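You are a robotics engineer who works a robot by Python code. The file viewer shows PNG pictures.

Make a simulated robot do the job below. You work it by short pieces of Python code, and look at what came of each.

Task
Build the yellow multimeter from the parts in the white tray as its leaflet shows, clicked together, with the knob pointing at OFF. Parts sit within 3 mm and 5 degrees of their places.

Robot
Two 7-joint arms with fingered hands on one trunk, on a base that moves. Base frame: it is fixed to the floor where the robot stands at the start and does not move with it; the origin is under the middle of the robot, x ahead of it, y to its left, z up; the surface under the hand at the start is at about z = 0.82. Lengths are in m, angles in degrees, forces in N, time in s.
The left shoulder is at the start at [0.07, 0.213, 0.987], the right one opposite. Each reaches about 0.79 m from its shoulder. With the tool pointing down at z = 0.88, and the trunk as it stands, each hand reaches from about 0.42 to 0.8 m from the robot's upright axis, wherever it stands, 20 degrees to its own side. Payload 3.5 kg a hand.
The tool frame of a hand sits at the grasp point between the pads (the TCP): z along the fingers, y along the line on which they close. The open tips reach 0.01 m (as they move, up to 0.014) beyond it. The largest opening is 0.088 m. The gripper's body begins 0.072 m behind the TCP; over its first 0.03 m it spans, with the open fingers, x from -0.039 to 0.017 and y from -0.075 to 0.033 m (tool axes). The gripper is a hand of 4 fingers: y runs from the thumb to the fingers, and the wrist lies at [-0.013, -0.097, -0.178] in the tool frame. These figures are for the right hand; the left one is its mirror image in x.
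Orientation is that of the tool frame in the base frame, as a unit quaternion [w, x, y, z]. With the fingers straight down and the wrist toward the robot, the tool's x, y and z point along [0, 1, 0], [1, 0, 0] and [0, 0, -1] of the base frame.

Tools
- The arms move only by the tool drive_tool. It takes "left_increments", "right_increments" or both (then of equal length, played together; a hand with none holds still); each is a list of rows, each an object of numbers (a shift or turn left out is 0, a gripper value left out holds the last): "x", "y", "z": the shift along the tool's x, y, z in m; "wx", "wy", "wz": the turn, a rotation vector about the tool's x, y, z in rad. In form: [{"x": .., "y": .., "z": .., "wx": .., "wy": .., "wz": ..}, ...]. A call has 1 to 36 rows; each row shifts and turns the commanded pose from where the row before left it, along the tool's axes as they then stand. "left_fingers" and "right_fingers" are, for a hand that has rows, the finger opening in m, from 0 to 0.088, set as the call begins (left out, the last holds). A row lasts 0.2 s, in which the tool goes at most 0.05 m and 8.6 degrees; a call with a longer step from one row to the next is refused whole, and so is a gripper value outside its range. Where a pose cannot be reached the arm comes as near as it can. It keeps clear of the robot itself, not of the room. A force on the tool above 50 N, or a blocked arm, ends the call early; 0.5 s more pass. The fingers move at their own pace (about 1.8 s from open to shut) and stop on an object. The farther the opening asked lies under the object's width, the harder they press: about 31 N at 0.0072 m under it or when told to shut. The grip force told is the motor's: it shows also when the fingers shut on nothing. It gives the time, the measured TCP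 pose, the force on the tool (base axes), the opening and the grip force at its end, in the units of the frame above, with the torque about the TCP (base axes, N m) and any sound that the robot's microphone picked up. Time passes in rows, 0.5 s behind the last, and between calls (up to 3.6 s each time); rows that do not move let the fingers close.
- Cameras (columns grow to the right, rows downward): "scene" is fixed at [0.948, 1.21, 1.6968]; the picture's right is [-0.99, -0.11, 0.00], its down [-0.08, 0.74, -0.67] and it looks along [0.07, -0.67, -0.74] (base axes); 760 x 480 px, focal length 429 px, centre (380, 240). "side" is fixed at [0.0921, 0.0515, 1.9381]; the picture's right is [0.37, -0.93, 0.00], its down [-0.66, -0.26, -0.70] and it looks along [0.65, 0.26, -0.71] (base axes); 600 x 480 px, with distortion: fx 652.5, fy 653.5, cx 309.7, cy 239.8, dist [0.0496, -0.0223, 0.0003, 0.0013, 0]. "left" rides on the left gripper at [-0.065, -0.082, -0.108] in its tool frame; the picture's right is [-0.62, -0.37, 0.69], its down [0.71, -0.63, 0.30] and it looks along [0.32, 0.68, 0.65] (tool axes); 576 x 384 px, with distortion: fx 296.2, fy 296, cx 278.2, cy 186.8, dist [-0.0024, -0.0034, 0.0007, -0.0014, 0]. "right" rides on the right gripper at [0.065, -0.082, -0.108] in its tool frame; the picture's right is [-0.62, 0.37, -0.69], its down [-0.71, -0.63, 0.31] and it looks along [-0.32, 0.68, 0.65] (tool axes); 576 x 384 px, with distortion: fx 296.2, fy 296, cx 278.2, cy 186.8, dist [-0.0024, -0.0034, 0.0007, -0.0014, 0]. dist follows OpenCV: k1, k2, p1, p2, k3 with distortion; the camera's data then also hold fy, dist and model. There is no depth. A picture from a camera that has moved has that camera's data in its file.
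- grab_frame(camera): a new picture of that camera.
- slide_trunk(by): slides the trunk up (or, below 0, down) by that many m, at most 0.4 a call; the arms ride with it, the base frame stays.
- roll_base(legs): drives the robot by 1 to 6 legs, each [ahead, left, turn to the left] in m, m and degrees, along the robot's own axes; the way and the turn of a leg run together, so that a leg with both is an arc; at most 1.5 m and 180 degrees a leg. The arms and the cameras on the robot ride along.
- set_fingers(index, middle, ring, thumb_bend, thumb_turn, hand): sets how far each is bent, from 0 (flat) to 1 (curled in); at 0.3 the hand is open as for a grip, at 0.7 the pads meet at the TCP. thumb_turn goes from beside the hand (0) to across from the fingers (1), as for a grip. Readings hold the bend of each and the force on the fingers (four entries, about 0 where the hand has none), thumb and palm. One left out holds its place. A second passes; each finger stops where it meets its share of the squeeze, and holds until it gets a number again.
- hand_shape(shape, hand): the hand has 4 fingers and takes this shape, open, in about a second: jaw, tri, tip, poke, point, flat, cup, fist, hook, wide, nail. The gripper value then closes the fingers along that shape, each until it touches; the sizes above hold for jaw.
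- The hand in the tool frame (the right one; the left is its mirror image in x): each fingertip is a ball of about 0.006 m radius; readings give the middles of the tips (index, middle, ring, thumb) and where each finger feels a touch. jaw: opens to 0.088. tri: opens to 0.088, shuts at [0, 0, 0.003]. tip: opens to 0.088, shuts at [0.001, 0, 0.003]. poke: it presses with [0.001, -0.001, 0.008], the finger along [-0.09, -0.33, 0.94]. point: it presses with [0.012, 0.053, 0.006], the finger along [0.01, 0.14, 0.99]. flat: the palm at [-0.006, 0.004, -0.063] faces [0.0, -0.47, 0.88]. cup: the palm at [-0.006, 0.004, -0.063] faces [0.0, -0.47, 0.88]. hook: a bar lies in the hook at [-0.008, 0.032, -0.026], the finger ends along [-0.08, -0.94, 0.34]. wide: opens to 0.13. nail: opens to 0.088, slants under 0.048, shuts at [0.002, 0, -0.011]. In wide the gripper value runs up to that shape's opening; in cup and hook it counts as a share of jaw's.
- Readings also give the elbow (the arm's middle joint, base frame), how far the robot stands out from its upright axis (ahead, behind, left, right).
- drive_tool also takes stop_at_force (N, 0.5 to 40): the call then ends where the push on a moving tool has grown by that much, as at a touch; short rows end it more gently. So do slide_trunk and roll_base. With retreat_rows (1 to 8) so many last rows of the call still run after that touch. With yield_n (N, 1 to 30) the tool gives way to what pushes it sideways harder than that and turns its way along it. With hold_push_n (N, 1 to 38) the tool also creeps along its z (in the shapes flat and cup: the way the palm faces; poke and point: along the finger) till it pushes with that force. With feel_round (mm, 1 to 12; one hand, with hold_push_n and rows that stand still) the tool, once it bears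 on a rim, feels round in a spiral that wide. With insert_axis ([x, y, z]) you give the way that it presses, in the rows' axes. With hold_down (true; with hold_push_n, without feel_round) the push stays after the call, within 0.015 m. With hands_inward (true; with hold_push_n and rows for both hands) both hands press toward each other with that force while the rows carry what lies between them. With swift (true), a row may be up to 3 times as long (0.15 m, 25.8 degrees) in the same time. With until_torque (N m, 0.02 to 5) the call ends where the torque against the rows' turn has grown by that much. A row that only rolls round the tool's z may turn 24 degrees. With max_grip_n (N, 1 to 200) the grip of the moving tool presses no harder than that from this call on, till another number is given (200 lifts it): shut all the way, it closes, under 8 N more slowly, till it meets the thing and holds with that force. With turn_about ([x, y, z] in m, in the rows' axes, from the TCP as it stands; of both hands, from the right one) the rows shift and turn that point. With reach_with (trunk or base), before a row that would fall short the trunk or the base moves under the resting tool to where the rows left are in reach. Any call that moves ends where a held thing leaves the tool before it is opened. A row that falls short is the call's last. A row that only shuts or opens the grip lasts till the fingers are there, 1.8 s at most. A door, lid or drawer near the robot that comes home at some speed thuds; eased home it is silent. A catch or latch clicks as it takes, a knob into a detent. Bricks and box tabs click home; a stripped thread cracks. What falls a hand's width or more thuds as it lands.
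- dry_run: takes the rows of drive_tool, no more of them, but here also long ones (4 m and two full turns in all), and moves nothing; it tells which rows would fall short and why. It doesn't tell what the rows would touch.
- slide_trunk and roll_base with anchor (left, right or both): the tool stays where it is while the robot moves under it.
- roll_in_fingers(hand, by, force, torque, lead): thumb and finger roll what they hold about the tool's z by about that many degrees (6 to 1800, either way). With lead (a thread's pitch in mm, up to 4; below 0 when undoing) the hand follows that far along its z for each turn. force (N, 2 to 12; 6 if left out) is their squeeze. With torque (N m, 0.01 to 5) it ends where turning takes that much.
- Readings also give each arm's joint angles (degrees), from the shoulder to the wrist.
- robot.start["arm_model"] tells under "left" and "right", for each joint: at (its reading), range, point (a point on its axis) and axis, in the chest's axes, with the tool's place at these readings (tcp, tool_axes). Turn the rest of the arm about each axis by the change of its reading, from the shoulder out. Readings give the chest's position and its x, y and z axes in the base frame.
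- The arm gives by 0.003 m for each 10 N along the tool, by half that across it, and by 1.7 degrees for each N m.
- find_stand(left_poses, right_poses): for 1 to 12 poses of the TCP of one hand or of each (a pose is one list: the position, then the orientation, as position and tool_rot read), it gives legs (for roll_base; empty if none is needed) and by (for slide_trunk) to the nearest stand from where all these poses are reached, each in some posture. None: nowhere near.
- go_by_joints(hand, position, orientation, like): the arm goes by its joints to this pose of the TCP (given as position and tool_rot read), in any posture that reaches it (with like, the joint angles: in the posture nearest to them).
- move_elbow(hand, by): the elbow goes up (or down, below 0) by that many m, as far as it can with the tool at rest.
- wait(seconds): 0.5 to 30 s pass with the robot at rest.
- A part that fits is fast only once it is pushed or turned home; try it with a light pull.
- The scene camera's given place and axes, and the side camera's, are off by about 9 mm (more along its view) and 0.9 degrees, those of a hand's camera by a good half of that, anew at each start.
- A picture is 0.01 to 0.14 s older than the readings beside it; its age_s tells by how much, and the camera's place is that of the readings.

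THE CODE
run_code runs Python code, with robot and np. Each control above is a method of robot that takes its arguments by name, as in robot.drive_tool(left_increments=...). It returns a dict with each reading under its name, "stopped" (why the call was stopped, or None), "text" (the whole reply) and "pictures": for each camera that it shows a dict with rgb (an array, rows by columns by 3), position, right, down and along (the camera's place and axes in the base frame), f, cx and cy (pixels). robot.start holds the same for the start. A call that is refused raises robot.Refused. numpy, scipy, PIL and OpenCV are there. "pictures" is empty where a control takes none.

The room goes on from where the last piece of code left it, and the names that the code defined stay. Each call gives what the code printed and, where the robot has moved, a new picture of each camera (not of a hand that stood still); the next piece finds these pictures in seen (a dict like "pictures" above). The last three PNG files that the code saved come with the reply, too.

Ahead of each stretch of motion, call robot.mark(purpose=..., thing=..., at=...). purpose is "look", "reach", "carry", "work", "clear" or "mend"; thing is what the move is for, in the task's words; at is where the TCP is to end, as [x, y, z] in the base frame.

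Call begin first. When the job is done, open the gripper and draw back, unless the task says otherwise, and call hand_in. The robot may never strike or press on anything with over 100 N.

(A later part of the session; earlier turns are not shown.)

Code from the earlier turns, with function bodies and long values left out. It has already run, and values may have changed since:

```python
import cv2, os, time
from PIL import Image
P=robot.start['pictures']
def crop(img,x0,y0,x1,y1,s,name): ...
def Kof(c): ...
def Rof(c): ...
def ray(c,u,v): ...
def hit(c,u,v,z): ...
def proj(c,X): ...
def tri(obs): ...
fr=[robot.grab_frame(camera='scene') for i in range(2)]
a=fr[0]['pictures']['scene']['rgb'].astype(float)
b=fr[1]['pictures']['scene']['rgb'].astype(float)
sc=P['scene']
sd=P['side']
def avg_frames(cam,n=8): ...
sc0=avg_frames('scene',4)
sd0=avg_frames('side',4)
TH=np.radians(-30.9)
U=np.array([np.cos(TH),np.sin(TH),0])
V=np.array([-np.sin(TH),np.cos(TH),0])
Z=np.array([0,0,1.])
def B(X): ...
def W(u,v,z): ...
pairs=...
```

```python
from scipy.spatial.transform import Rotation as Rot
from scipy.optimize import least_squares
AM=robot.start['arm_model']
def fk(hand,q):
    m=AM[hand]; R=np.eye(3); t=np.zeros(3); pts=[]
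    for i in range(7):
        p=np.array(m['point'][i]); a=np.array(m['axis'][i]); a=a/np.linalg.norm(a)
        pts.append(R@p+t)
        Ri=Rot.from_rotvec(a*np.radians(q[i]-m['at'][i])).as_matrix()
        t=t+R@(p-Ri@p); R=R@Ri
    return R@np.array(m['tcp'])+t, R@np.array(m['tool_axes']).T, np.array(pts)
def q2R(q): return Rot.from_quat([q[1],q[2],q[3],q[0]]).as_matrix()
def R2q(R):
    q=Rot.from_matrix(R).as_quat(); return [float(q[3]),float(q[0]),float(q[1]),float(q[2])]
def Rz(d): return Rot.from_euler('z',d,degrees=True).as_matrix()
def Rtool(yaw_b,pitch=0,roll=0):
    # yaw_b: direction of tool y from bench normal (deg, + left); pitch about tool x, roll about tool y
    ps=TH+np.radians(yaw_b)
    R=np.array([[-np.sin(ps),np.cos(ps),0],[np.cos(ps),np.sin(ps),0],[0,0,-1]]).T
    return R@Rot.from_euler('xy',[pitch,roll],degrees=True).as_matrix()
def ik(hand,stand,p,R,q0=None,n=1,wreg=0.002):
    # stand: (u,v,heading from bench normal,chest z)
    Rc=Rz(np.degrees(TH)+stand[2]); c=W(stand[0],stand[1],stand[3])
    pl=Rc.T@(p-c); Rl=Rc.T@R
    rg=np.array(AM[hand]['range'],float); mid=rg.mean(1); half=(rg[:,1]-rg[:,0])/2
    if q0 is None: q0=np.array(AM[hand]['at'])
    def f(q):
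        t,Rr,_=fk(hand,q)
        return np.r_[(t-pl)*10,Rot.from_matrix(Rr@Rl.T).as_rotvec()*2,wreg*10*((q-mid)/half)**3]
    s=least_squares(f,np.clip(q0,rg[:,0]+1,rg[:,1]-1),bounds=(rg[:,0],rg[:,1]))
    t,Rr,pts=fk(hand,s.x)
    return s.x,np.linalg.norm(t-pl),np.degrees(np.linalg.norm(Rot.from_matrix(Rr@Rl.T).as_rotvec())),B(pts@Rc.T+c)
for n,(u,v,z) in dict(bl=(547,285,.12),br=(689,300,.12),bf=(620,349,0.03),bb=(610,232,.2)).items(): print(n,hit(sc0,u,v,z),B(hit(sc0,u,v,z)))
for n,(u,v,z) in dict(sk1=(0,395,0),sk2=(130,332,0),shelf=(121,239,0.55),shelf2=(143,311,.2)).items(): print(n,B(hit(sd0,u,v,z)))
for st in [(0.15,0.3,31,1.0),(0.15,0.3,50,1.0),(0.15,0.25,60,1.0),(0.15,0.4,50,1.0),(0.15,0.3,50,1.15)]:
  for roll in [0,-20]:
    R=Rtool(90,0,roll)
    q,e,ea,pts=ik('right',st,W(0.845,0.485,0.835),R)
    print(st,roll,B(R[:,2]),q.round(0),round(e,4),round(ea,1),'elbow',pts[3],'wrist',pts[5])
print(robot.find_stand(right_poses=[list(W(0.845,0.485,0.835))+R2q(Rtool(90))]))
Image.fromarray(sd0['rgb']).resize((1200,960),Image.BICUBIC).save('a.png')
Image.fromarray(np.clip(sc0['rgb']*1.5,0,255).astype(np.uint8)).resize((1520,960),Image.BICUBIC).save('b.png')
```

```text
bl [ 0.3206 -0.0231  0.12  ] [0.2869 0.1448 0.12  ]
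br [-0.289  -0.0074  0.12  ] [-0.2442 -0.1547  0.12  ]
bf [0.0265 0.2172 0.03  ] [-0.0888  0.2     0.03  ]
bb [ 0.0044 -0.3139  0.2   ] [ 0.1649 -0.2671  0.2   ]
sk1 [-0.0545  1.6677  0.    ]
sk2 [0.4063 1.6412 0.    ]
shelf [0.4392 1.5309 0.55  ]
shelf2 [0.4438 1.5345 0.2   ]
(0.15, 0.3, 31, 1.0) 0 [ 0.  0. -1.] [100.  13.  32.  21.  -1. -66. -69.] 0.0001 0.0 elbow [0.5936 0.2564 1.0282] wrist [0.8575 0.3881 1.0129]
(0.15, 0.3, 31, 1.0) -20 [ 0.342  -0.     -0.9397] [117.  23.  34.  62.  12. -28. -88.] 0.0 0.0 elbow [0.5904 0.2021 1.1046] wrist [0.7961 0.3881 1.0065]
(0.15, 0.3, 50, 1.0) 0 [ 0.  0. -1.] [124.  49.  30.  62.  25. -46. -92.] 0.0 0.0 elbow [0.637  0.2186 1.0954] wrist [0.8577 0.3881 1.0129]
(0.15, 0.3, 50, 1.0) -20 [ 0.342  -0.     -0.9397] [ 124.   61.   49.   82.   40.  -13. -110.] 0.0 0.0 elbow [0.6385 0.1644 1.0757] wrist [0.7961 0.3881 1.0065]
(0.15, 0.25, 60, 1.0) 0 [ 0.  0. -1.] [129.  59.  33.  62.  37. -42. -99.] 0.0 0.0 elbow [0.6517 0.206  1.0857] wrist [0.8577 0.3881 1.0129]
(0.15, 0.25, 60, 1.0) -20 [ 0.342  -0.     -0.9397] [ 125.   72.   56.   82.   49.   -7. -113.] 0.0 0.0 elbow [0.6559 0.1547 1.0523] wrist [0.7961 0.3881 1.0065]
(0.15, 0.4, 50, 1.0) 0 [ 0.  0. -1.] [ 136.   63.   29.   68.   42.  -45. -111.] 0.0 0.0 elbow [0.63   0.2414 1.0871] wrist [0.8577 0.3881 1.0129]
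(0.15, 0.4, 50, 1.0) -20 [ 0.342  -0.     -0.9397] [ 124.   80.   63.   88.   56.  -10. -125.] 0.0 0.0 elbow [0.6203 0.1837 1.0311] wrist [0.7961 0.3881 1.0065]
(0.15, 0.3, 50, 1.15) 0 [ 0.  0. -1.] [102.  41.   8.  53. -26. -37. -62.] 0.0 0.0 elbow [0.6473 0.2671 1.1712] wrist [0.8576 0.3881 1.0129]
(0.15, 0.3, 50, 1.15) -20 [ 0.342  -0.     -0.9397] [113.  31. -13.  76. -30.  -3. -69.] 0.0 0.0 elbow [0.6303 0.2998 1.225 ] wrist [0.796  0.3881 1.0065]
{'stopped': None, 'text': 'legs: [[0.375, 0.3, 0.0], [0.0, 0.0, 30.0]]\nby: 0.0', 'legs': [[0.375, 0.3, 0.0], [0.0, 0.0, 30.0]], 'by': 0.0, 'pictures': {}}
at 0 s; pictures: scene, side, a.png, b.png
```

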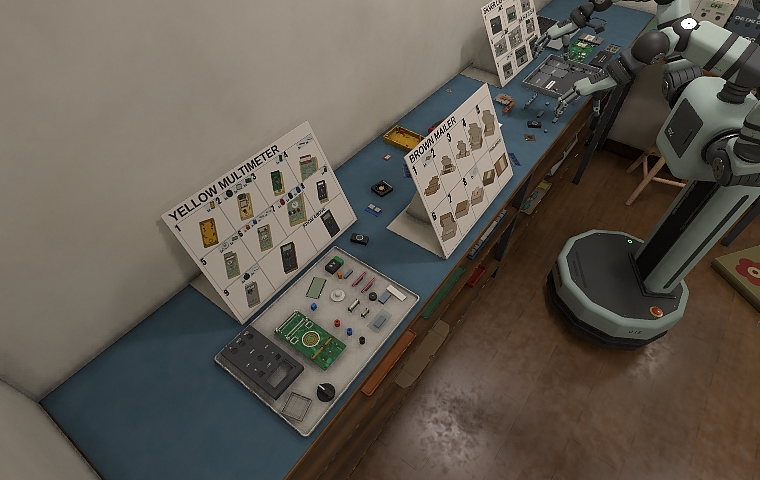

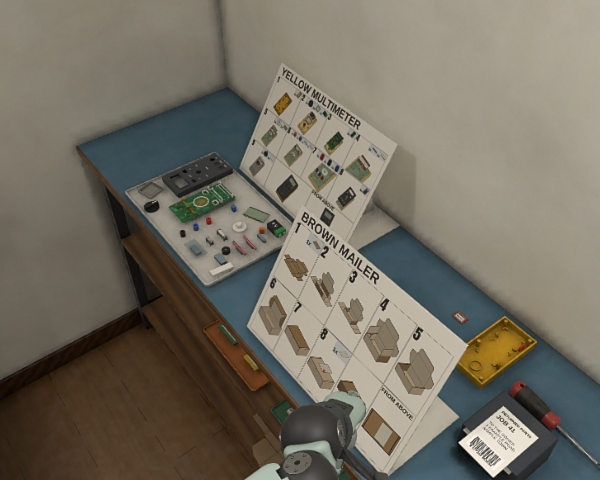

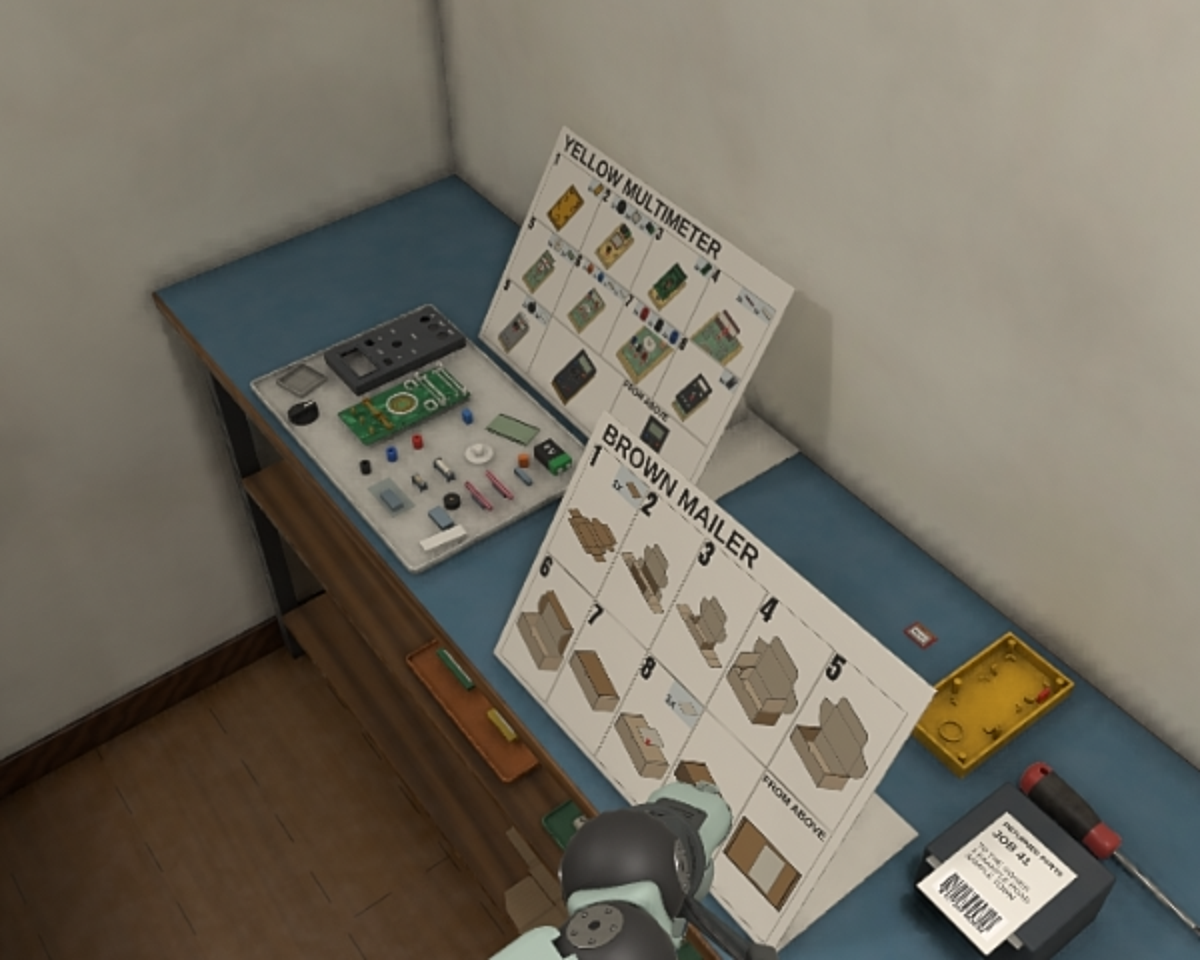

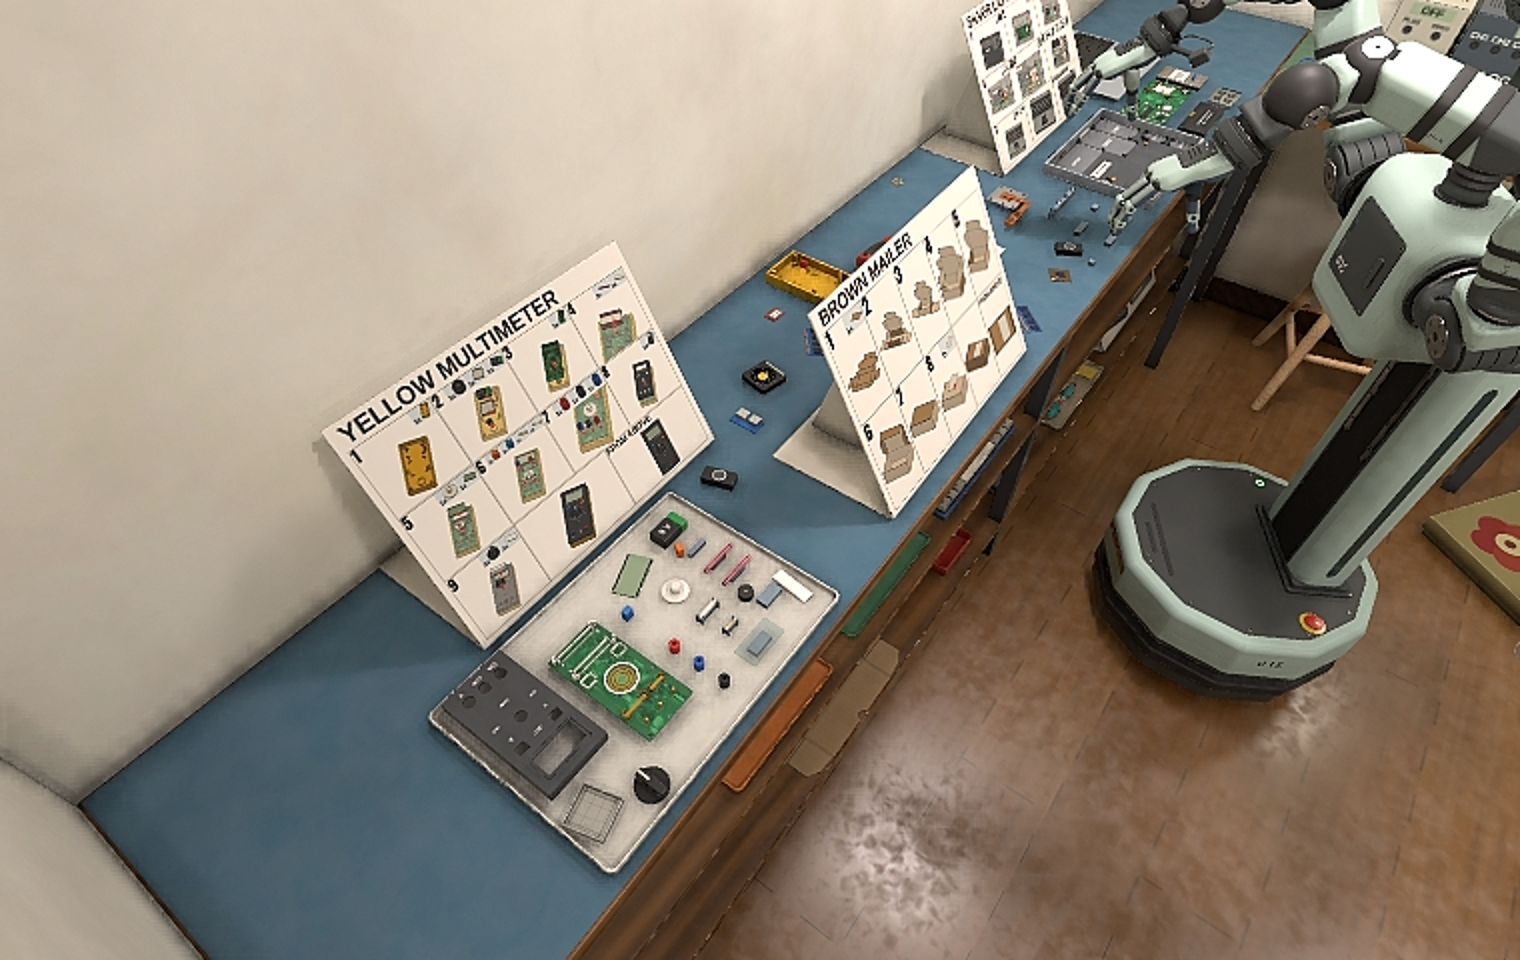

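```python
def margin(hand,q):
    rg=np.array(AM[hand]['range'],float); return np.min(np.minimum(q-rg[:,0],rg[:,1]-q))
def yawrange(hand,st,p,y0):
    q,e,ea,pts=ik(hand,st,p,Rtool(y0)); 
    if e>0.002 or ea>1: return None
    out=[]
    for sgn in (-1,1):
        qq=q.copy(); y=y0
        for k in range(14):
            q2,e,ea,pts=ik(hand,st,p,Rtool(y+sgn*15),qq)
            if e>0.002 or ea>1 or margin(hand,q2)<3: break
            qq=q2;y+=sgn*15
        out.append(y)
    return out
t=time.time()
for st in [(0.10,1.25,0,1.1),(0.10,1.25,20,1.1),(0.10,1.25,20,1.25),(0.10,1.25,10,1.0)]:
    print(st)
    for nm,p,y0 in [('build',W(.58,1.49,.85),50),('cover',W(.66,1.33,.85),30),('batt',W(.70,1.03,.85),0),('near',W(.51,1.03,.85),0)]:
        print('   ',nm,yawrange('right',st,p,y0))
print(time.time()-t)
```

```text
(0.1, 1.25, 0, 1.1)
    build [50, 65]
    cover [0, 105]
    batt [-90, 105]
    near [-195, 195]
(0.1, 1.25, 20, 1.1)
    build [5, 155]
    cover [-45, 180]
    batt [-210, 210]
    near None
(0.1, 1.25, 20, 1.25)
    build [-25, 125]
    cover [-45, 135]
    batt [-150, 135]
    near [-210, 195]
(0.1, 1.25, 10, 1.0)
    build [20, 125]
    cover [-30, 135]
    batt [-150, 135]
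    near None
36.33282923698425
at 0 s; pictures: none, as the robot has not moved
```

```python
from scipy.spatial.transform import Slerp
from scipy.ndimage import gaussian_filter1d
import pickle
S={k:v for k,v in robot.start.items() if k not in('pictures','arm_model')}
LOG=[]
def upd(r,show=True,hand='right'):
    for k,v in r.items():
        if k!='pictures': S[k]=v
    if show:
        p,R=pose(hand)
        print('t',S['clock'],'stop',r.get('stopped'),'|',hand,'B',B(p),'yaw %.1f'%yaw_of(R),'F',S[hand+'_contact_force'],'w',S[hand+'_grip_width'],'gf',S[hand+'_gripper_force'])
        extra=[l for l in r['text'].split('\n') if not any(l.startswith(x) for x in ('clock','left_','right_','trunk travel','robot x','stands out','chest '))]
        if extra: print('   ',' | '.join(extra))
    return r
def pose(hand): return np.array(S[hand+'_position'],float),q2R(S[hand+'_tool_rot'])
def yaw_of(R):
    y=B(R[:,1]); x=B(R[:,0]); return np.degrees(np.arctan2(y[1]-x[0],y[0]+x[1]))
def stand():
    x,y,h=S['robot x, y, heading']; b=B(np.array([x,y,0])); return (b[0],b[1],h-np.degrees(TH),S['chest position'][2])
def armpts(hand):
    t,R,pts=fk(hand,S[hand+'_joint angles']); A=np.array(S['chest axes']).T
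    return B(pts@A.T+np.array(S['chest position']))
def plan(p0,R0,wps,v=0.035,w=7.0,smooth=0.6,ease=2.0):
    ps=[np.array(p0)]+[np.array(a,float) for a,b in wps]; Rs=[R0]+[b for a,b in wps]
    T=[0]
    for i in range(len(wps)):
        d=np.linalg.norm(ps[i+1]-ps[i]); a=np.degrees(Rot.from_matrix(Rs[i].T@Rs[i+1]).magnitude())
        T.append(T[-1]+max(d/v,a/w,1e-3))
    T=np.array(T); tt=np.linspace(0,T[-1],400)
    Pp=np.stack([np.interp(tt,T,np.array(ps)[:,k]) for k in range(3)],1)
    Q=Slerp(T,Rot.from_matrix(np.array(Rs)))(tt).as_quat()
    for i in range(1,len(Q)):
        if Q[i]@Q[i-1]<0: Q[i]*=-1
    if len(wps)>1 and smooth>0:
        sg=min(smooth/(T[-1]/399),60); n=int(4*sg)+1
        def sm(A):
            E=np.r_[2*A[0]-A[n:0:-1],A,2*A[-1]-A[-2:-n-2:-1]]; return gaussian_filter1d(E,sg,axis=0)[n:-n]
        Pp=sm(Pp);Q=sm(Q)
    N=int(np.ceil(T[-1]+(ease if T[-1]>1.5 else 0.3)))
    k=np.arange(N)+.5; vel=np.minimum(1,np.minimum(k,N-k)/max(ease,.5)); s=np.r_[0,np.cumsum(vel)]; s=s/s[-1]*399
    Pn=np.stack([np.interp(s,np.arange(400),Pp[:,k]) for k in range(3)],1)
    Qn=np.stack([np.interp(s,np.arange(400),Q[:,k]) for k in range(4)],1)
    Rn=Rot.from_quat(Qn).as_matrix()
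    rows=[]
    for i in range(N):
        d=Rn[i].T@(Pn[i+1]-Pn[i]); wv=Rot.from_matrix(Rn[i].T@Rn[i+1]).as_rotvec()
        rows.append(dict(x=float(d[0]),y=float(d[1]),z=float(d[2]),wx=float(wv[0]),wy=float(wv[1]),wz=float(wv[2])))
    return rows,Pn,Rn
def rows_to(hand,wps,**kw):
    p,R=pose(hand); return plan(p,R,wps,**kw)[0]
def dry(hand,wps,**kw):
    r=robot.dry_run(**{hand+'_increments':rows_to(hand,wps,**kw)}); print(r['text']); return r
def go(hand,wps,fingers=None,v=0.035,w=7.0,smooth=0.6,ease=2.0,hold=0,show=True,**kw):
    rows=rows_to(hand,wps,v=v,w=w,smooth=smooth,ease=ease)+[{}]*hold
    a={hand+'_increments':rows}
    if fingers is not None: a[hand+'_fingers']=fingers
    return upd(robot.drive_tool(**a,**kw),show,hand)
def leg_to(u,v,h):
    # one arc leg that ends at the stand (u,v,h)
    su,sv,sh,_=stand(); d=Rz(-sh)[:2,:2]@np.array([u-su,v-sv]); return d,h-sh
def mark(p,t,at): robot.mark(purpose=p,thing=t,at=[float(x) for x in at])
print(stand(), leg_to(0.11,0.30,55))
mark('reach','yellow back shell',W(0.84,0.485,0.835))
upd(robot.slide_trunk(by=0.13))
d,dh=leg_to(0.11,0.30,55)
# arc: body-frame way that gives this chord while turning
def arc_leg(d,dh):
    a=np.radians(dh)
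    if abs(a)<1e-6: return [float(d[0]),float(d[1]),0.]
    M=np.array([[np.sin(a),-(1-np.cos(a))],[1-np.cos(a),np.sin(a)]])/a
    l=np.linalg.solve(M,d); return [float(l[0]),float(l[1]),float(dh)]
l=arc_leg(d,dh); print(l)
print('if chord:',B(np.array([l[0],l[1],0])))
```

```text
(np.float64(-0.0011837402624858243), np.float64(-0.00035883003075271063), np.float64(30.9), 0.9866) (array([0.2496, 0.2006]), np.float64(24.1))
t 2.1 stop None | right B [0.5577 0.0706 1.1707] yaw 30.7 F [-0.4, 0.2, 0.7] w 0.0876 gf 0.0
[0.2881527666457768, 0.1451588071061864, 24.1]
if chord: [0.1727 0.2725 0.    ]
at 2 s; pictures: scene, right, left, side
```

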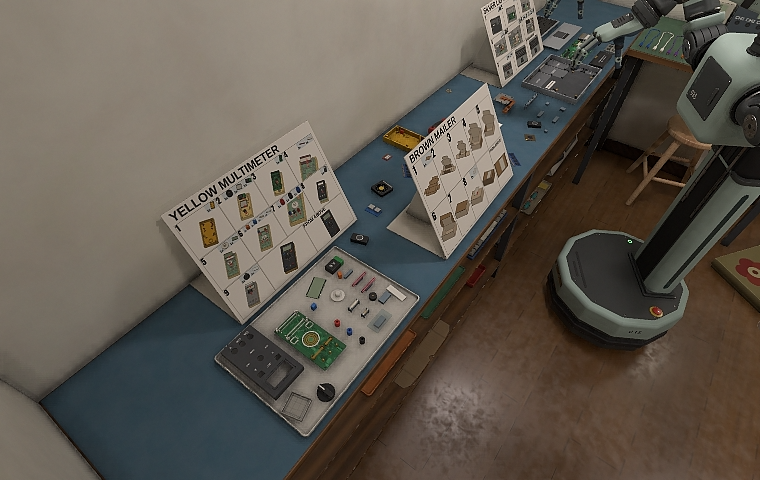

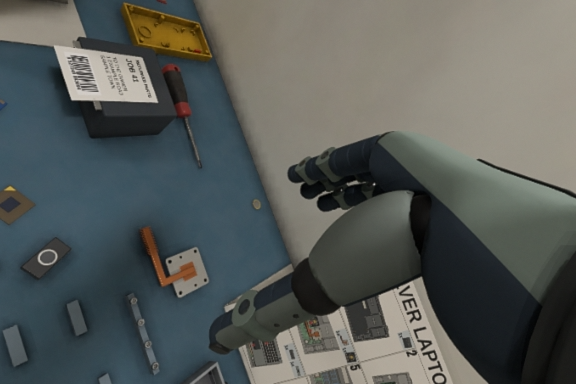

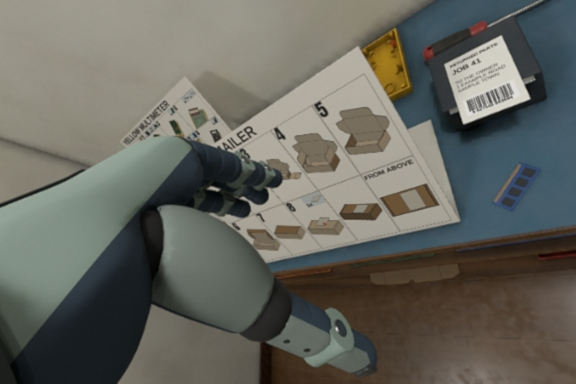

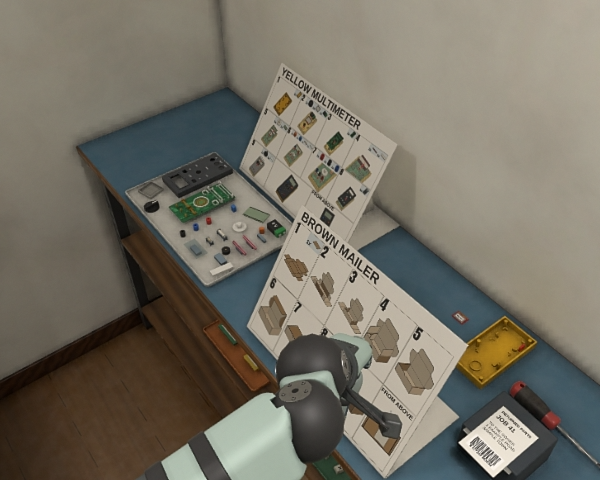

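```python
PIC={}
def keep(name,c,hand=None):
    c=dict(c)
    if hand: c['tp'],c['tR']=pose(hand); c['hand']=hand; c['tips']=np.array(S[hand+'_fingertips'])
    PIC[name]=c; return c
keep('r1',seen['right'],'right'); keep('l1',seen['left'],'left')
c=dict(P['right']); c['tp']=np.array(robot.start['right_position']); c['tR']=q2R(robot.start['right_tool_rot']); c['hand']='right'; c['tips']=np.array(robot.start['right_fingertips']); PIC['r0']=c
c=dict(P['left']); c['tp']=np.array(robot.start['left_position']); c['tR']=q2R(robot.start['left_tool_rot']); c['hand']='left'; c['tips']=np.array(robot.start['left_fingertips']); PIC['l0']=c
print([B(hit(PIC['l1'],u,v,0.82)) for u,v in [(290,260),(570,218)]])
print([B(hit(PIC['r1'],u,v,0.845)) for u,v in [(122,3),(198,20),(211,56),(125,31)]])
print([B(hit(PIC['r1'],u,v,0.82)) for u,v in [(197,0),(290,260)]])
d,dh=leg_to(0.10,0.30,56)
l=arc_leg(d,dh); print(l)
upd(robot.roll_base(legs=[l])); print(stand(), S['stands out'])
```

```text
[array([0.4527, 0.7657, 0.82  ]), array([0.4423, 0.2985, 0.82  ])]
[array([0.7287, 0.5193, 0.845 ]), array([0.8923, 0.5307, 0.845 ]), array([0.8921, 0.4436, 0.845 ]), array([0.7166, 0.4611, 0.845 ])]
[array([0.9372, 0.6153, 0.82  ]), array([ 0.9322, -0.0287,  0.82  ])]
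[0.28227174264771726, 0.1496605954393189, 25.1]
t 5.0 stop None | right B [0.5714 0.6057 1.1713] yaw 56.5 F [-0.4, -0.7, -0.6] w 0.0876 gf 0.0
(np.float64(0.0984377357865005), np.float64(0.3059813265106665), np.float64(56.5), 1.1158) [0.586, 0.265, 0.369, 0.437]
at 5 s; pictures: scene, right, left, side
```

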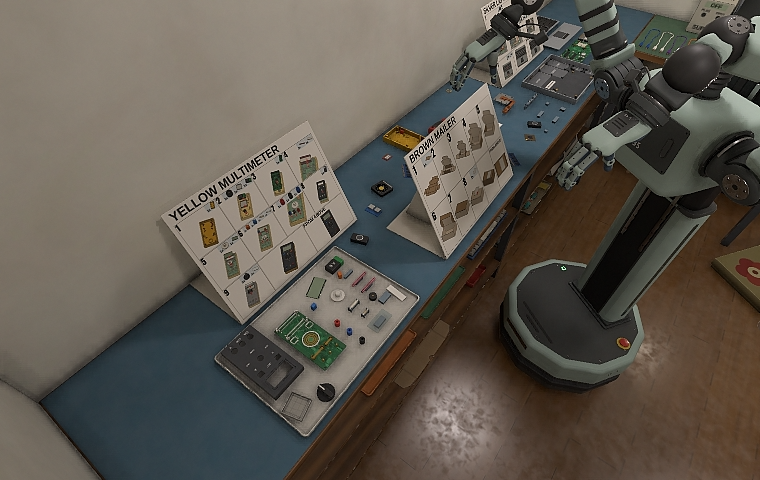

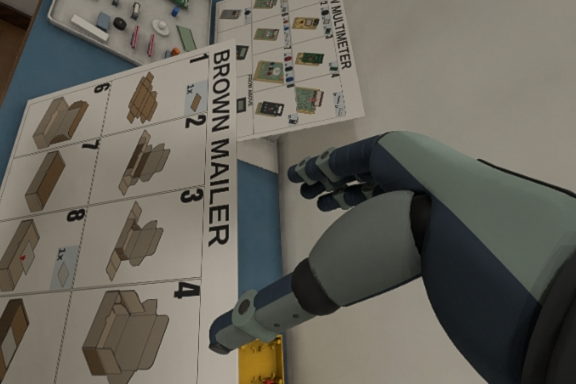

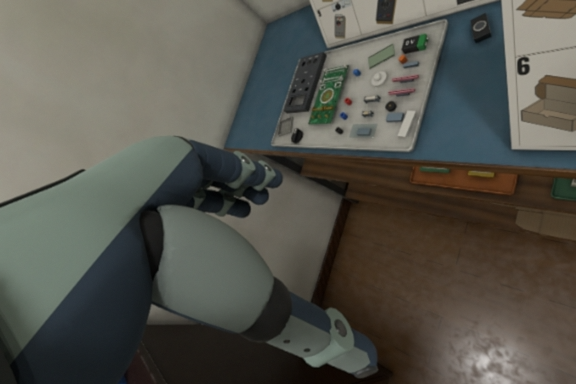

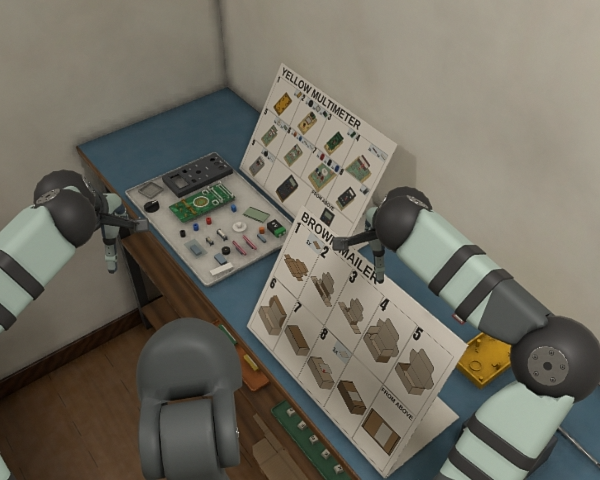

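```python
keep('r2',seen['right'],'right'); keep('l2',seen['left'],'left')
Rg=Rtool(90,0,-10)
wps=[(W(0.80,0.50,1.165),Rtool(85,0,-8)),(W(0.815,0.485,0.93),Rg),(W(0.83,0.487,0.833),Rg)]
r=dry('right',wps); print(r.keys())
print(armpts('right'), S['right_joint angles'])
q=np.array(S['right_joint angles'])
for p,R in wps:
    q,e,ea,pts=ik('right',stand(),p,R,q); print(q.round(0),round(e,4),pts[3],pts[5])
```

```text
every row is in reach
right fingertips at the last pose, as now bent (base frame): [[0.983, 0.036, 0.83], [0.995, 0.03, 0.832], [1.007, 0.023, 0.837], [0.936, -0.051, 0.832]]
dict_keys(['stopped', 'text', 'every row is in reach', 'right fingertips at the last pose, as now bent (base frame)', 'pictures'])
[[0.2585 0.2795 1.116 ]
 [0.3147 0.2421 1.116 ]
 [0.3704 0.2372 1.1846]
 [0.4976 0.2542 1.349 ]
 [0.4805 0.4736 1.3878]
 [0.5264 0.5145 1.3498]
 [0.5447 0.5421 1.3059]] [158.7, 33.7, 48.7, 95.6, 65.2, -23.6, -32.5]
[149.  39.  19.  48.  48. -59. -98.] 0.0 [0.5423 0.2668 1.3028] [0.7794 0.4046 1.3429]
[ 128.   66.   39.   70.   40.  -28. -111.] 0.0 [0.5984 0.2021 1.1839] [0.7966 0.3881 1.1074]
[115.  45. -12.  60. -33. -26. -63.] 0.0 [0.5991 0.2936 1.1764] [0.8116 0.3901 1.0104]
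at 5 s; pictures: scene, side
```

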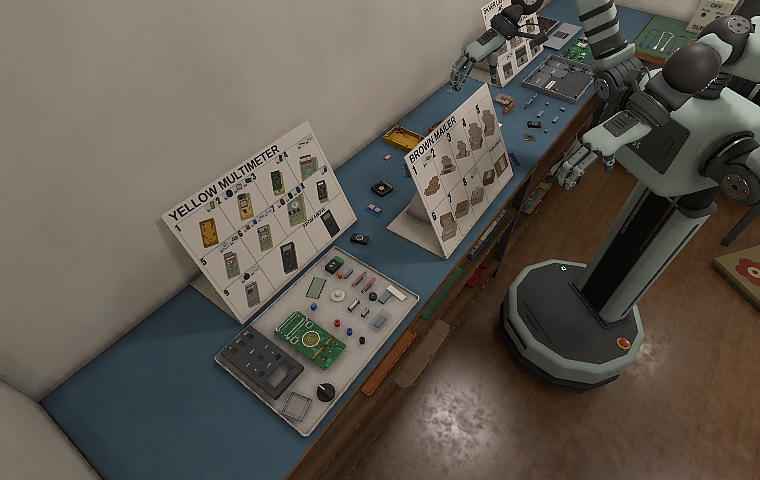

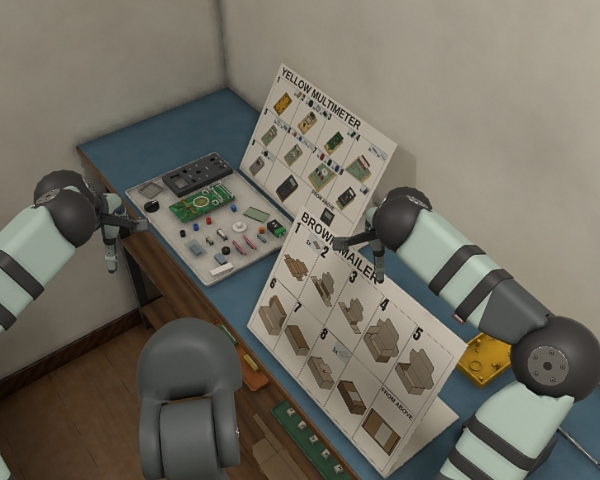

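```python
mark('reach','yellow back shell',W(0.815,0.485,0.92))
go('right',[(W(0.80,0.50,1.165),Rtool(85,0,-8)),(W(0.815,0.485,0.92),Rg)])
upd(robot.hand_shape(shape='wide',hand='right'))
print(armpts('right'),S['right_joint angles'],S['right_fingertips'])
def snap(name,hand='right',n=3):
    return keep(name,avg_frames(hand,n),hand)
def show(c,name='a.png',box=None,s=2,gain=1.0,pts=None,lines=None):
    im=np.asarray(c['rgb'])
    if box is None: box=(0,0,im.shape[1],im.shape[0])
    x0,y0,x1,y1=[int(b) for b in box]; x0=max(x0,0);y0=max(y0,0);x1=min(x1,im.shape[1]);y1=min(y1,im.shape[0])
    a=np.clip(im[y0:y1,x0:x1].astype(np.float32)*gain,0,255).astype(np.uint8)
    a=cv2.resize(a,None,fx=s,fy=s,interpolation=cv2.INTER_CUBIC)
    f=lambda p:(int(round(((p[0]-x0+.5)*s-.5)*16)),int(round(((p[1]-y0+.5)*s-.5)*16)))
    step=10 if s>=5 else (20 if s>=3 else 50)
    for x in range((x0//step+1)*step,x1,step):
        X=int((x-x0+.5)*s); cv2.line(a,(X,0),(X,8),(255,255,0),1); cv2.putText(a,str(x),(X-12,20),0,0.38,(255,255,0),1,cv2.LINE_AA)
    for y in range((y0//step+1)*step,y1,step):
        Y=int((y-y0+.5)*s); cv2.line(a,(0,Y),(8,Y),(255,255,0),1); cv2.putText(a,str(y),(10,Y+4),0,0.38,(255,255,0),1,cv2.LINE_AA)
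    if pts is not None:
        for p in pts: cv2.circle(a,f(p),40,(255,0,255),1,cv2.LINE_AA,4)
    if lines is not None:
        for L in lines:
            col=(0,255,255)
            if isinstance(L,tuple): L,col=L
            for i in range(len(L)-1):
                if np.abs(L[i]).max()<3000 and np.abs(L[i+1]).max()<3000: cv2.line(a,f(L[i]),f(L[i+1]),col,1,cv2.LINE_AA,4)
    Image.fromarray(a).save(name)
c=snap('r3'); show(c,s=2.5,gain=1.3)
```

```text
t 8.9 stop None | right B [0.8156 0.4845 0.9166] yaw 90.0 F [0.2, -0.6, -0.4] w 0.0876 gf 0.1
    right joints allow a turn about the tool's z of: [150.0, -50.0]
t 9.8 stop None | right B [0.8158 0.4852 0.9162] yaw 89.9 F [0.4, 1.2, 0.3] w 0.1271 gf 0.0
[[0.2603 0.2796 1.1176]
 [0.3166 0.2423 1.1175]
 [0.3983 0.2226 1.1452]
 [0.599  0.2012 1.1981]
 [0.7533 0.3534 1.1436]
 [0.7973 0.3848 1.0955]
 [0.8048 0.4181 1.0524]] [133.9, 63.1, 23.9, 73.2, 27.7, -29.7, -103.0] [[0.0059, 0.0694, -0.0108], [-0.0087, 0.0705, -0.011], [-0.0233, 0.0694, -0.0115], [-0.0002, -0.07, -0.0121]]
at 10 s; pictures: scene, right, side, a.png
```

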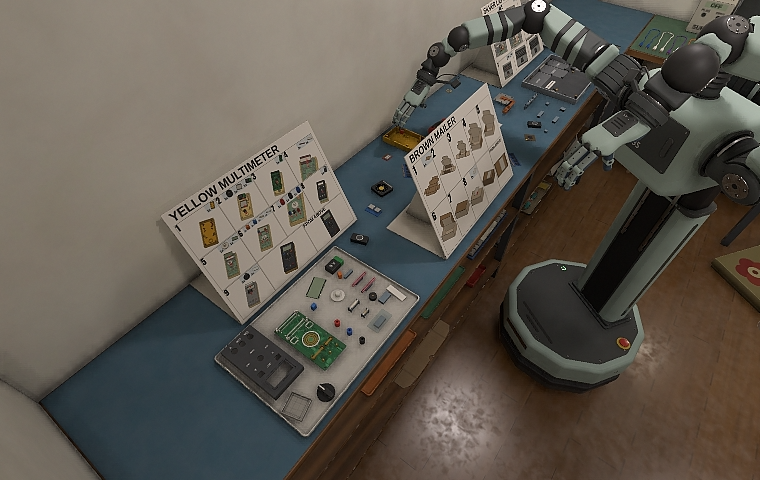

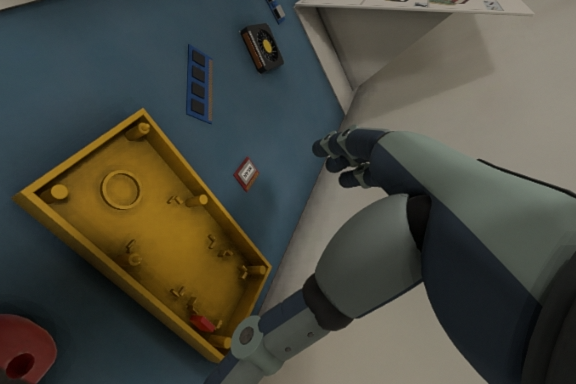

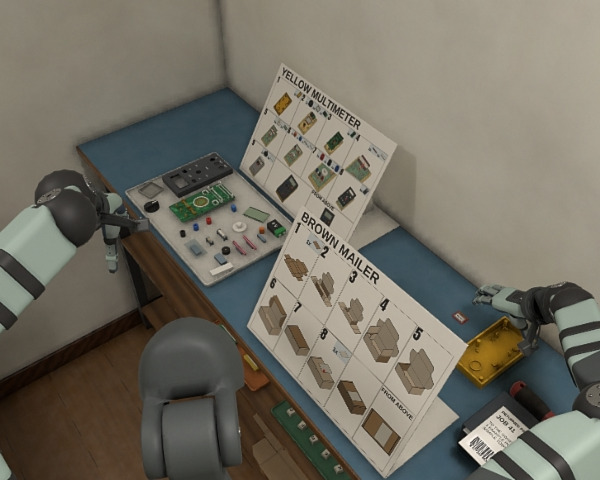

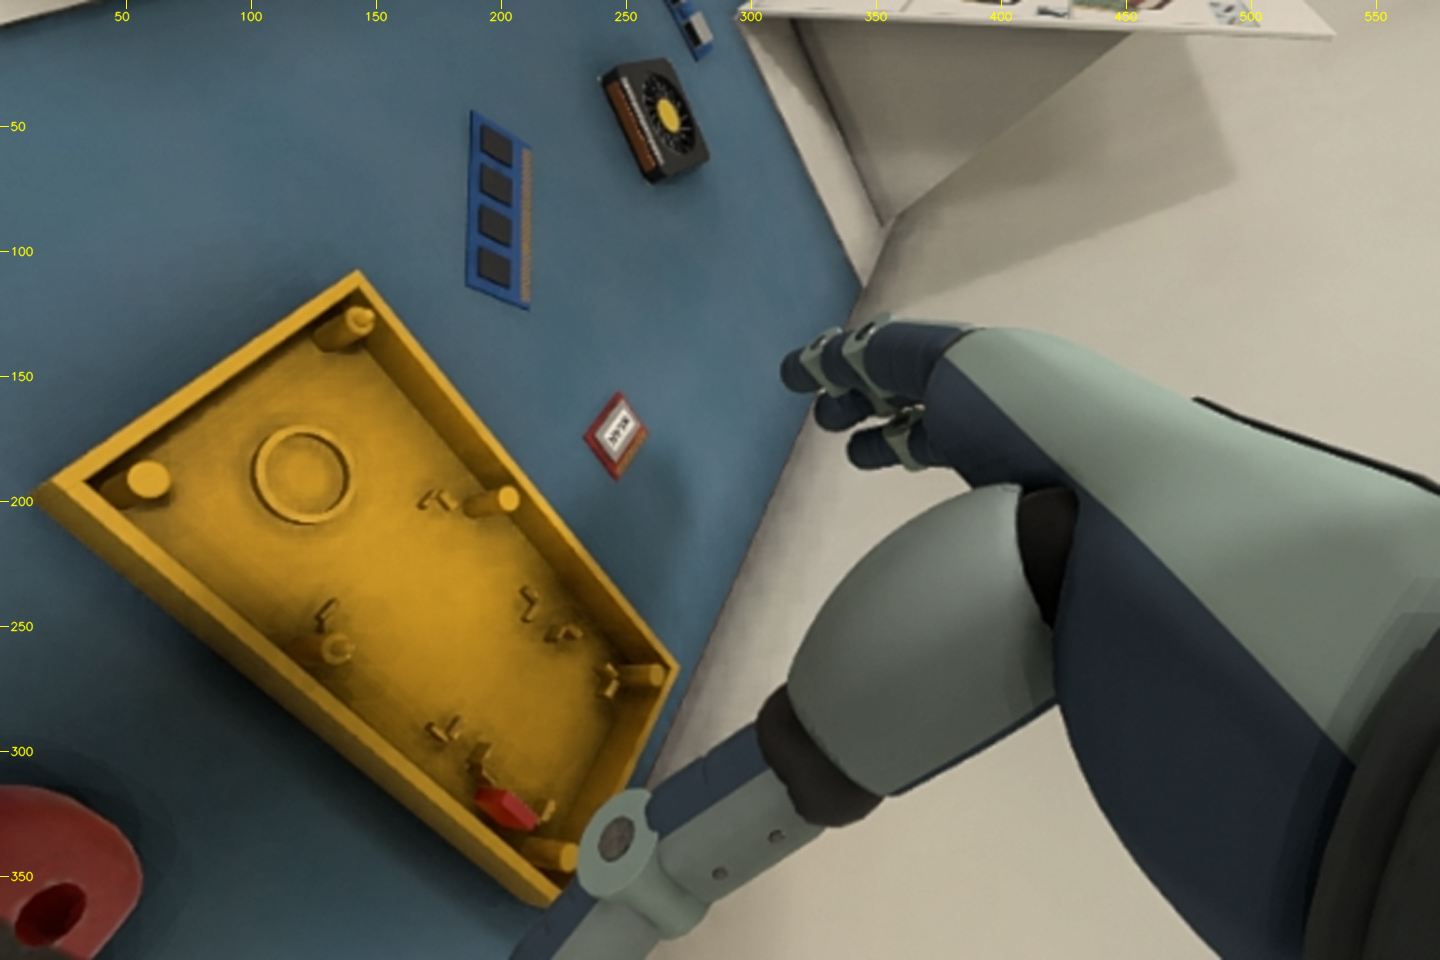

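```python
for n in ['r0','r1','r2','r3']:
    c=PIC[n]; print(n,c['tR'].T@(np.array(c['position'])-c['tp']), (c['tR'].T@Rof(c)).T.ravel())
def tipsW(c): return c['tips']@c['tR'].T+c['tp']
c=PIC['r2']; show(c,'a.png',(270,130,370,230),10,2.0,pts=proj(c,tipsW(c))); print(proj(c,tipsW(c)))
show(c,'b.png',(190,290,290,384),10,2.0,pts=proj(c,tipsW(c)))
c=PIC['r3']; show(c,'c.png',(290,110,390,210),10,2.0,pts=proj(c,tipsW(c))); print(proj(c,tipsW(c)))
for z in (0.84,0.845):
    print(z,[B(hit(c,u,v,z)) for u,v in [(142.5,107.5),(22.5,192.5),(271.5,266.5)]])
print([B(hit(c,u,v,0.82)) for u,v in [(13,197),(211,360)]])
```

```text
r0 [ 0.0634 -0.0822 -0.108 ] [-0.6205  0.3673 -0.6929 -0.7148 -0.6284  0.3069 -0.3228  0.6857  0.6525]
r1 [ 0.0629 -0.0809 -0.1071] [-0.6201  0.3696 -0.692  -0.7155 -0.6283  0.3055 -0.3218  0.6846  0.654 ]
r2 [ 0.0635 -0.0825 -0.109 ] [-0.6229  0.3661 -0.6914 -0.7126 -0.63    0.3085 -0.3226  0.6848  0.6533]
r3 [ 0.0633 -0.0839 -0.1084] [-0.6202  0.3691 -0.6922 -0.7145 -0.63    0.3043 -0.3238  0.6834  0.6544]
[[291.5413 174.7027]
 [303.7281 191.0087]
 [321.7959 204.1184]
 [214.1221 336.2189]]
[[317.1468 145.9779]
 [330.815  161.9784]
 [343.3954 178.9819]
 [207.6304 396.435 ]]
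0.84 [array([0.7353, 0.532 , 0.84  ]), array([0.7374, 0.4493, 0.84  ]), array([0.8986, 0.5342, 0.84  ])]
0.845 [array([0.7353, 0.5282, 0.845 ]), array([0.7373, 0.4479, 0.845 ]), array([0.8938, 0.5303, 0.845 ])]
[array([0.7369, 0.4505, 0.82  ]), array([0.9024, 0.4523, 0.82  ])]
at 10 s; pictures: a.png, b.png, c.png
```

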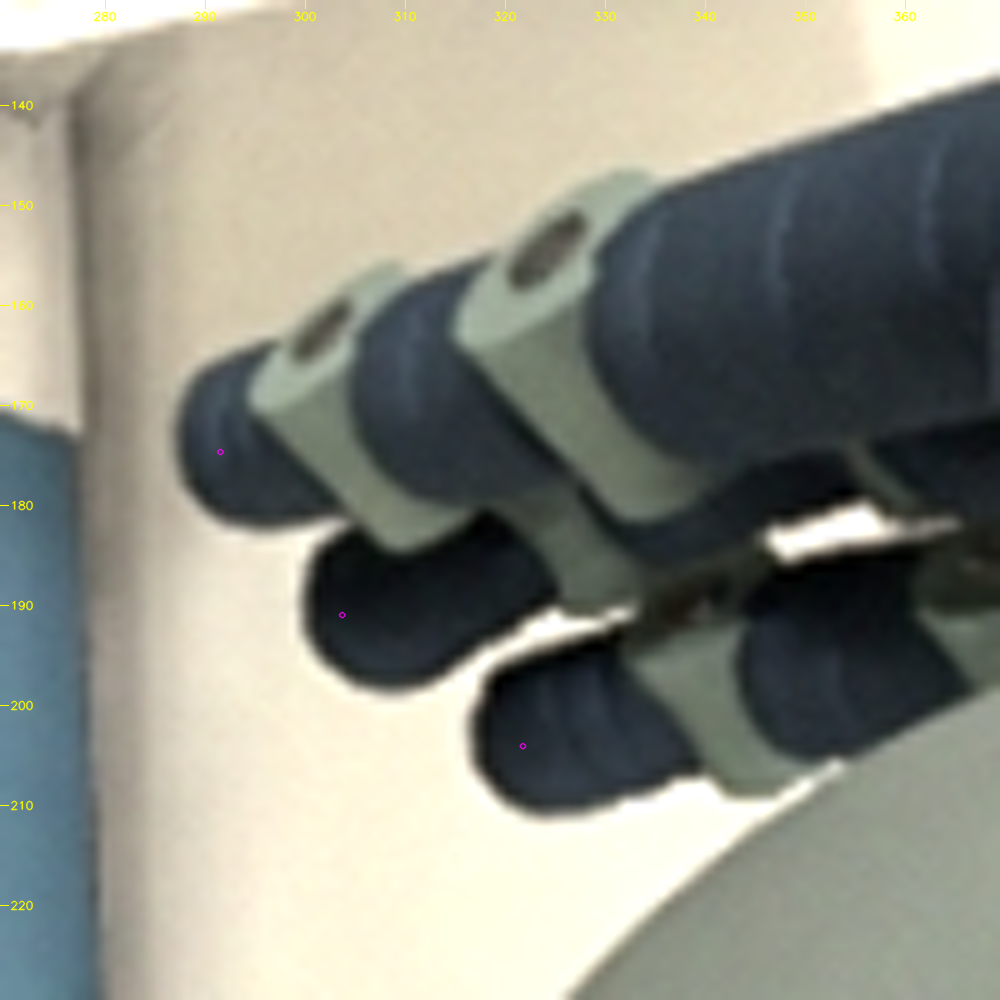

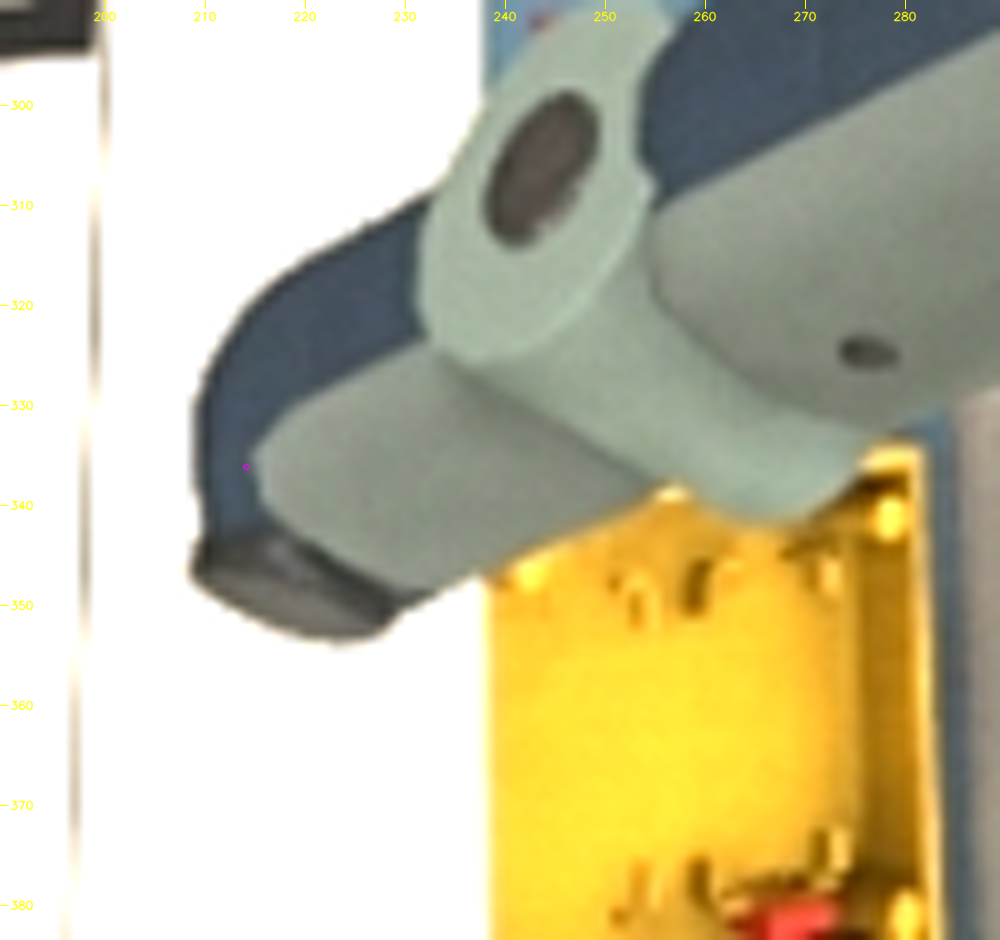

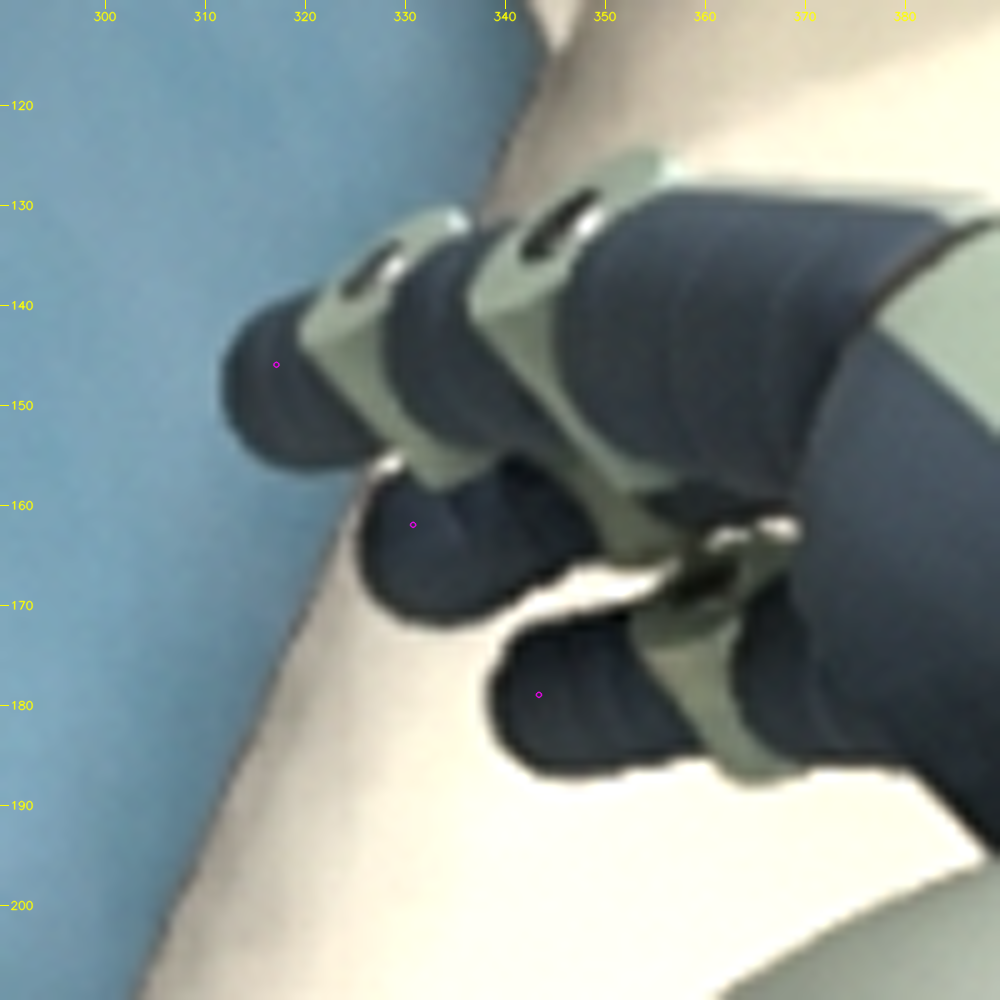

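```python
X,e=tri([(PIC['r2'],281.7,334.3),(PIC['r3'],271.5,266.5),(PIC['r1'],197.5,20)]); print(B(X),e)
X,e=tri([(PIC['r3'],142.5,107.5),(PIC['r1'],121.5,2.5)]); print(B(X),e)
X,e=tri([(PIC['r3'],22.5,192.5),(PIC['r1'],124.5,26.5)]); print(B(X),e)
c=PIC['r3']; print('screwdriver end',B(hit(c,45,330,0.835)),B(hit(c,20,315,0.835)),B(hit(c,57,352,0.835)))
show(PIC['r1'],'a.png',(110,0,220,80),10,1.5)
show(PIC['r3'],'b.png',(0,100,150,250),7,1.3)
show(PIC['r3'],'c.png',(110,190,280,370),6,1.5)
print(S['text'])
```

```text
[0.8977 0.5346 0.8413] [array([-1.3,  0.2]), array([ 0.8, -1.1]), array([1.1, 0.2])]
[0.7359 0.5352 0.8327] [array([-1.8,  2.4]), array([-0.4, -1.3])]
[0.7272 0.4584 0.8448] [array([  2.8, -31.4]), array([7.1, 7.3])]
screwdriver end [0.7905 0.4135 0.835 ] [0.7776 0.413  0.835 ] [0.8019 0.4092 0.835 ]
clock: 9.8
left_position: [0.6372, 0.5891, 1.2145]
left_tool_rot: [-0.001, 0.533, 0.846, 0.0]
left_contact_force: [-0.9, -0.3, -0.5]
left_wrist_torque: [0.03, 0.01, 0.0]
left_grip_width: 0.0877
left_gripper_force: 0.1
left_shape: jaw
left_bend: [0.3, 0.3, 0.3, 0.3, 0.97]
left_finger forces: [0.0, 0.1, 0.1, 0.0, 0.0, 0.0]
left_fingertips: [[-0.0049, 0.0497, 0.0019], [0.0092, 0.05, 0.0035], [0.0231, 0.0502, 0.0002], [-0.0001, -0.0494, 0.0011]]
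left_joint angles: [162.3, 19.7, 42.8, 86.5, 58.1, -34.7, -27.2]
left_elbow: [0.2722, 0.5501, 1.3824]
right_position: [0.9492, -0.0026, 0.9162]
right_tool_rot: [0.082, 0.266, 0.96, -0.022]
right_contact_force: [0.4, 1.2, 0.3]
right_wrist_torque: [-0.01, -0.02, 0.02]
right_grip_width: 0.1271
right_gripper_force: 0.0
right_shape: wide
right_bend: [0.13, 0.16, 0.14, 0.0, 1.0]
right_finger forces: [0.1, 0.1, 0.1, 0.0, 0.1, 0.0]
right_fingertips: [[0.0059, 0.0694, -0.0108], [-0.0087, 0.0705, -0.011], [-0.0233, 0.0694, -0.0115], [-0.0002, -0.07, -0.0121]]
right_joint angles: [133.9, 63.1, 23.9, 73.2, 27.7, -29.7, -103.0]
right_elbow: [0.6189, -0.1305, 1.1989]
trunk travel left (down, up): [-0.68, 0.16]
robot x, y, heading: [0.2416, 0.2119, 25.6]
stands out: [0.627, 0.265, 0.368, 0.588]
chest position: [0.2437, 0.2082, 1.1176]
chest axes: [[0.9026, 0.4305, -0.0028], [-0.4305, 0.9026, 0.0013], [0.0031, 0.0, 1.0]]
at 10 s; pictures: a.png, b.png, c.png
```

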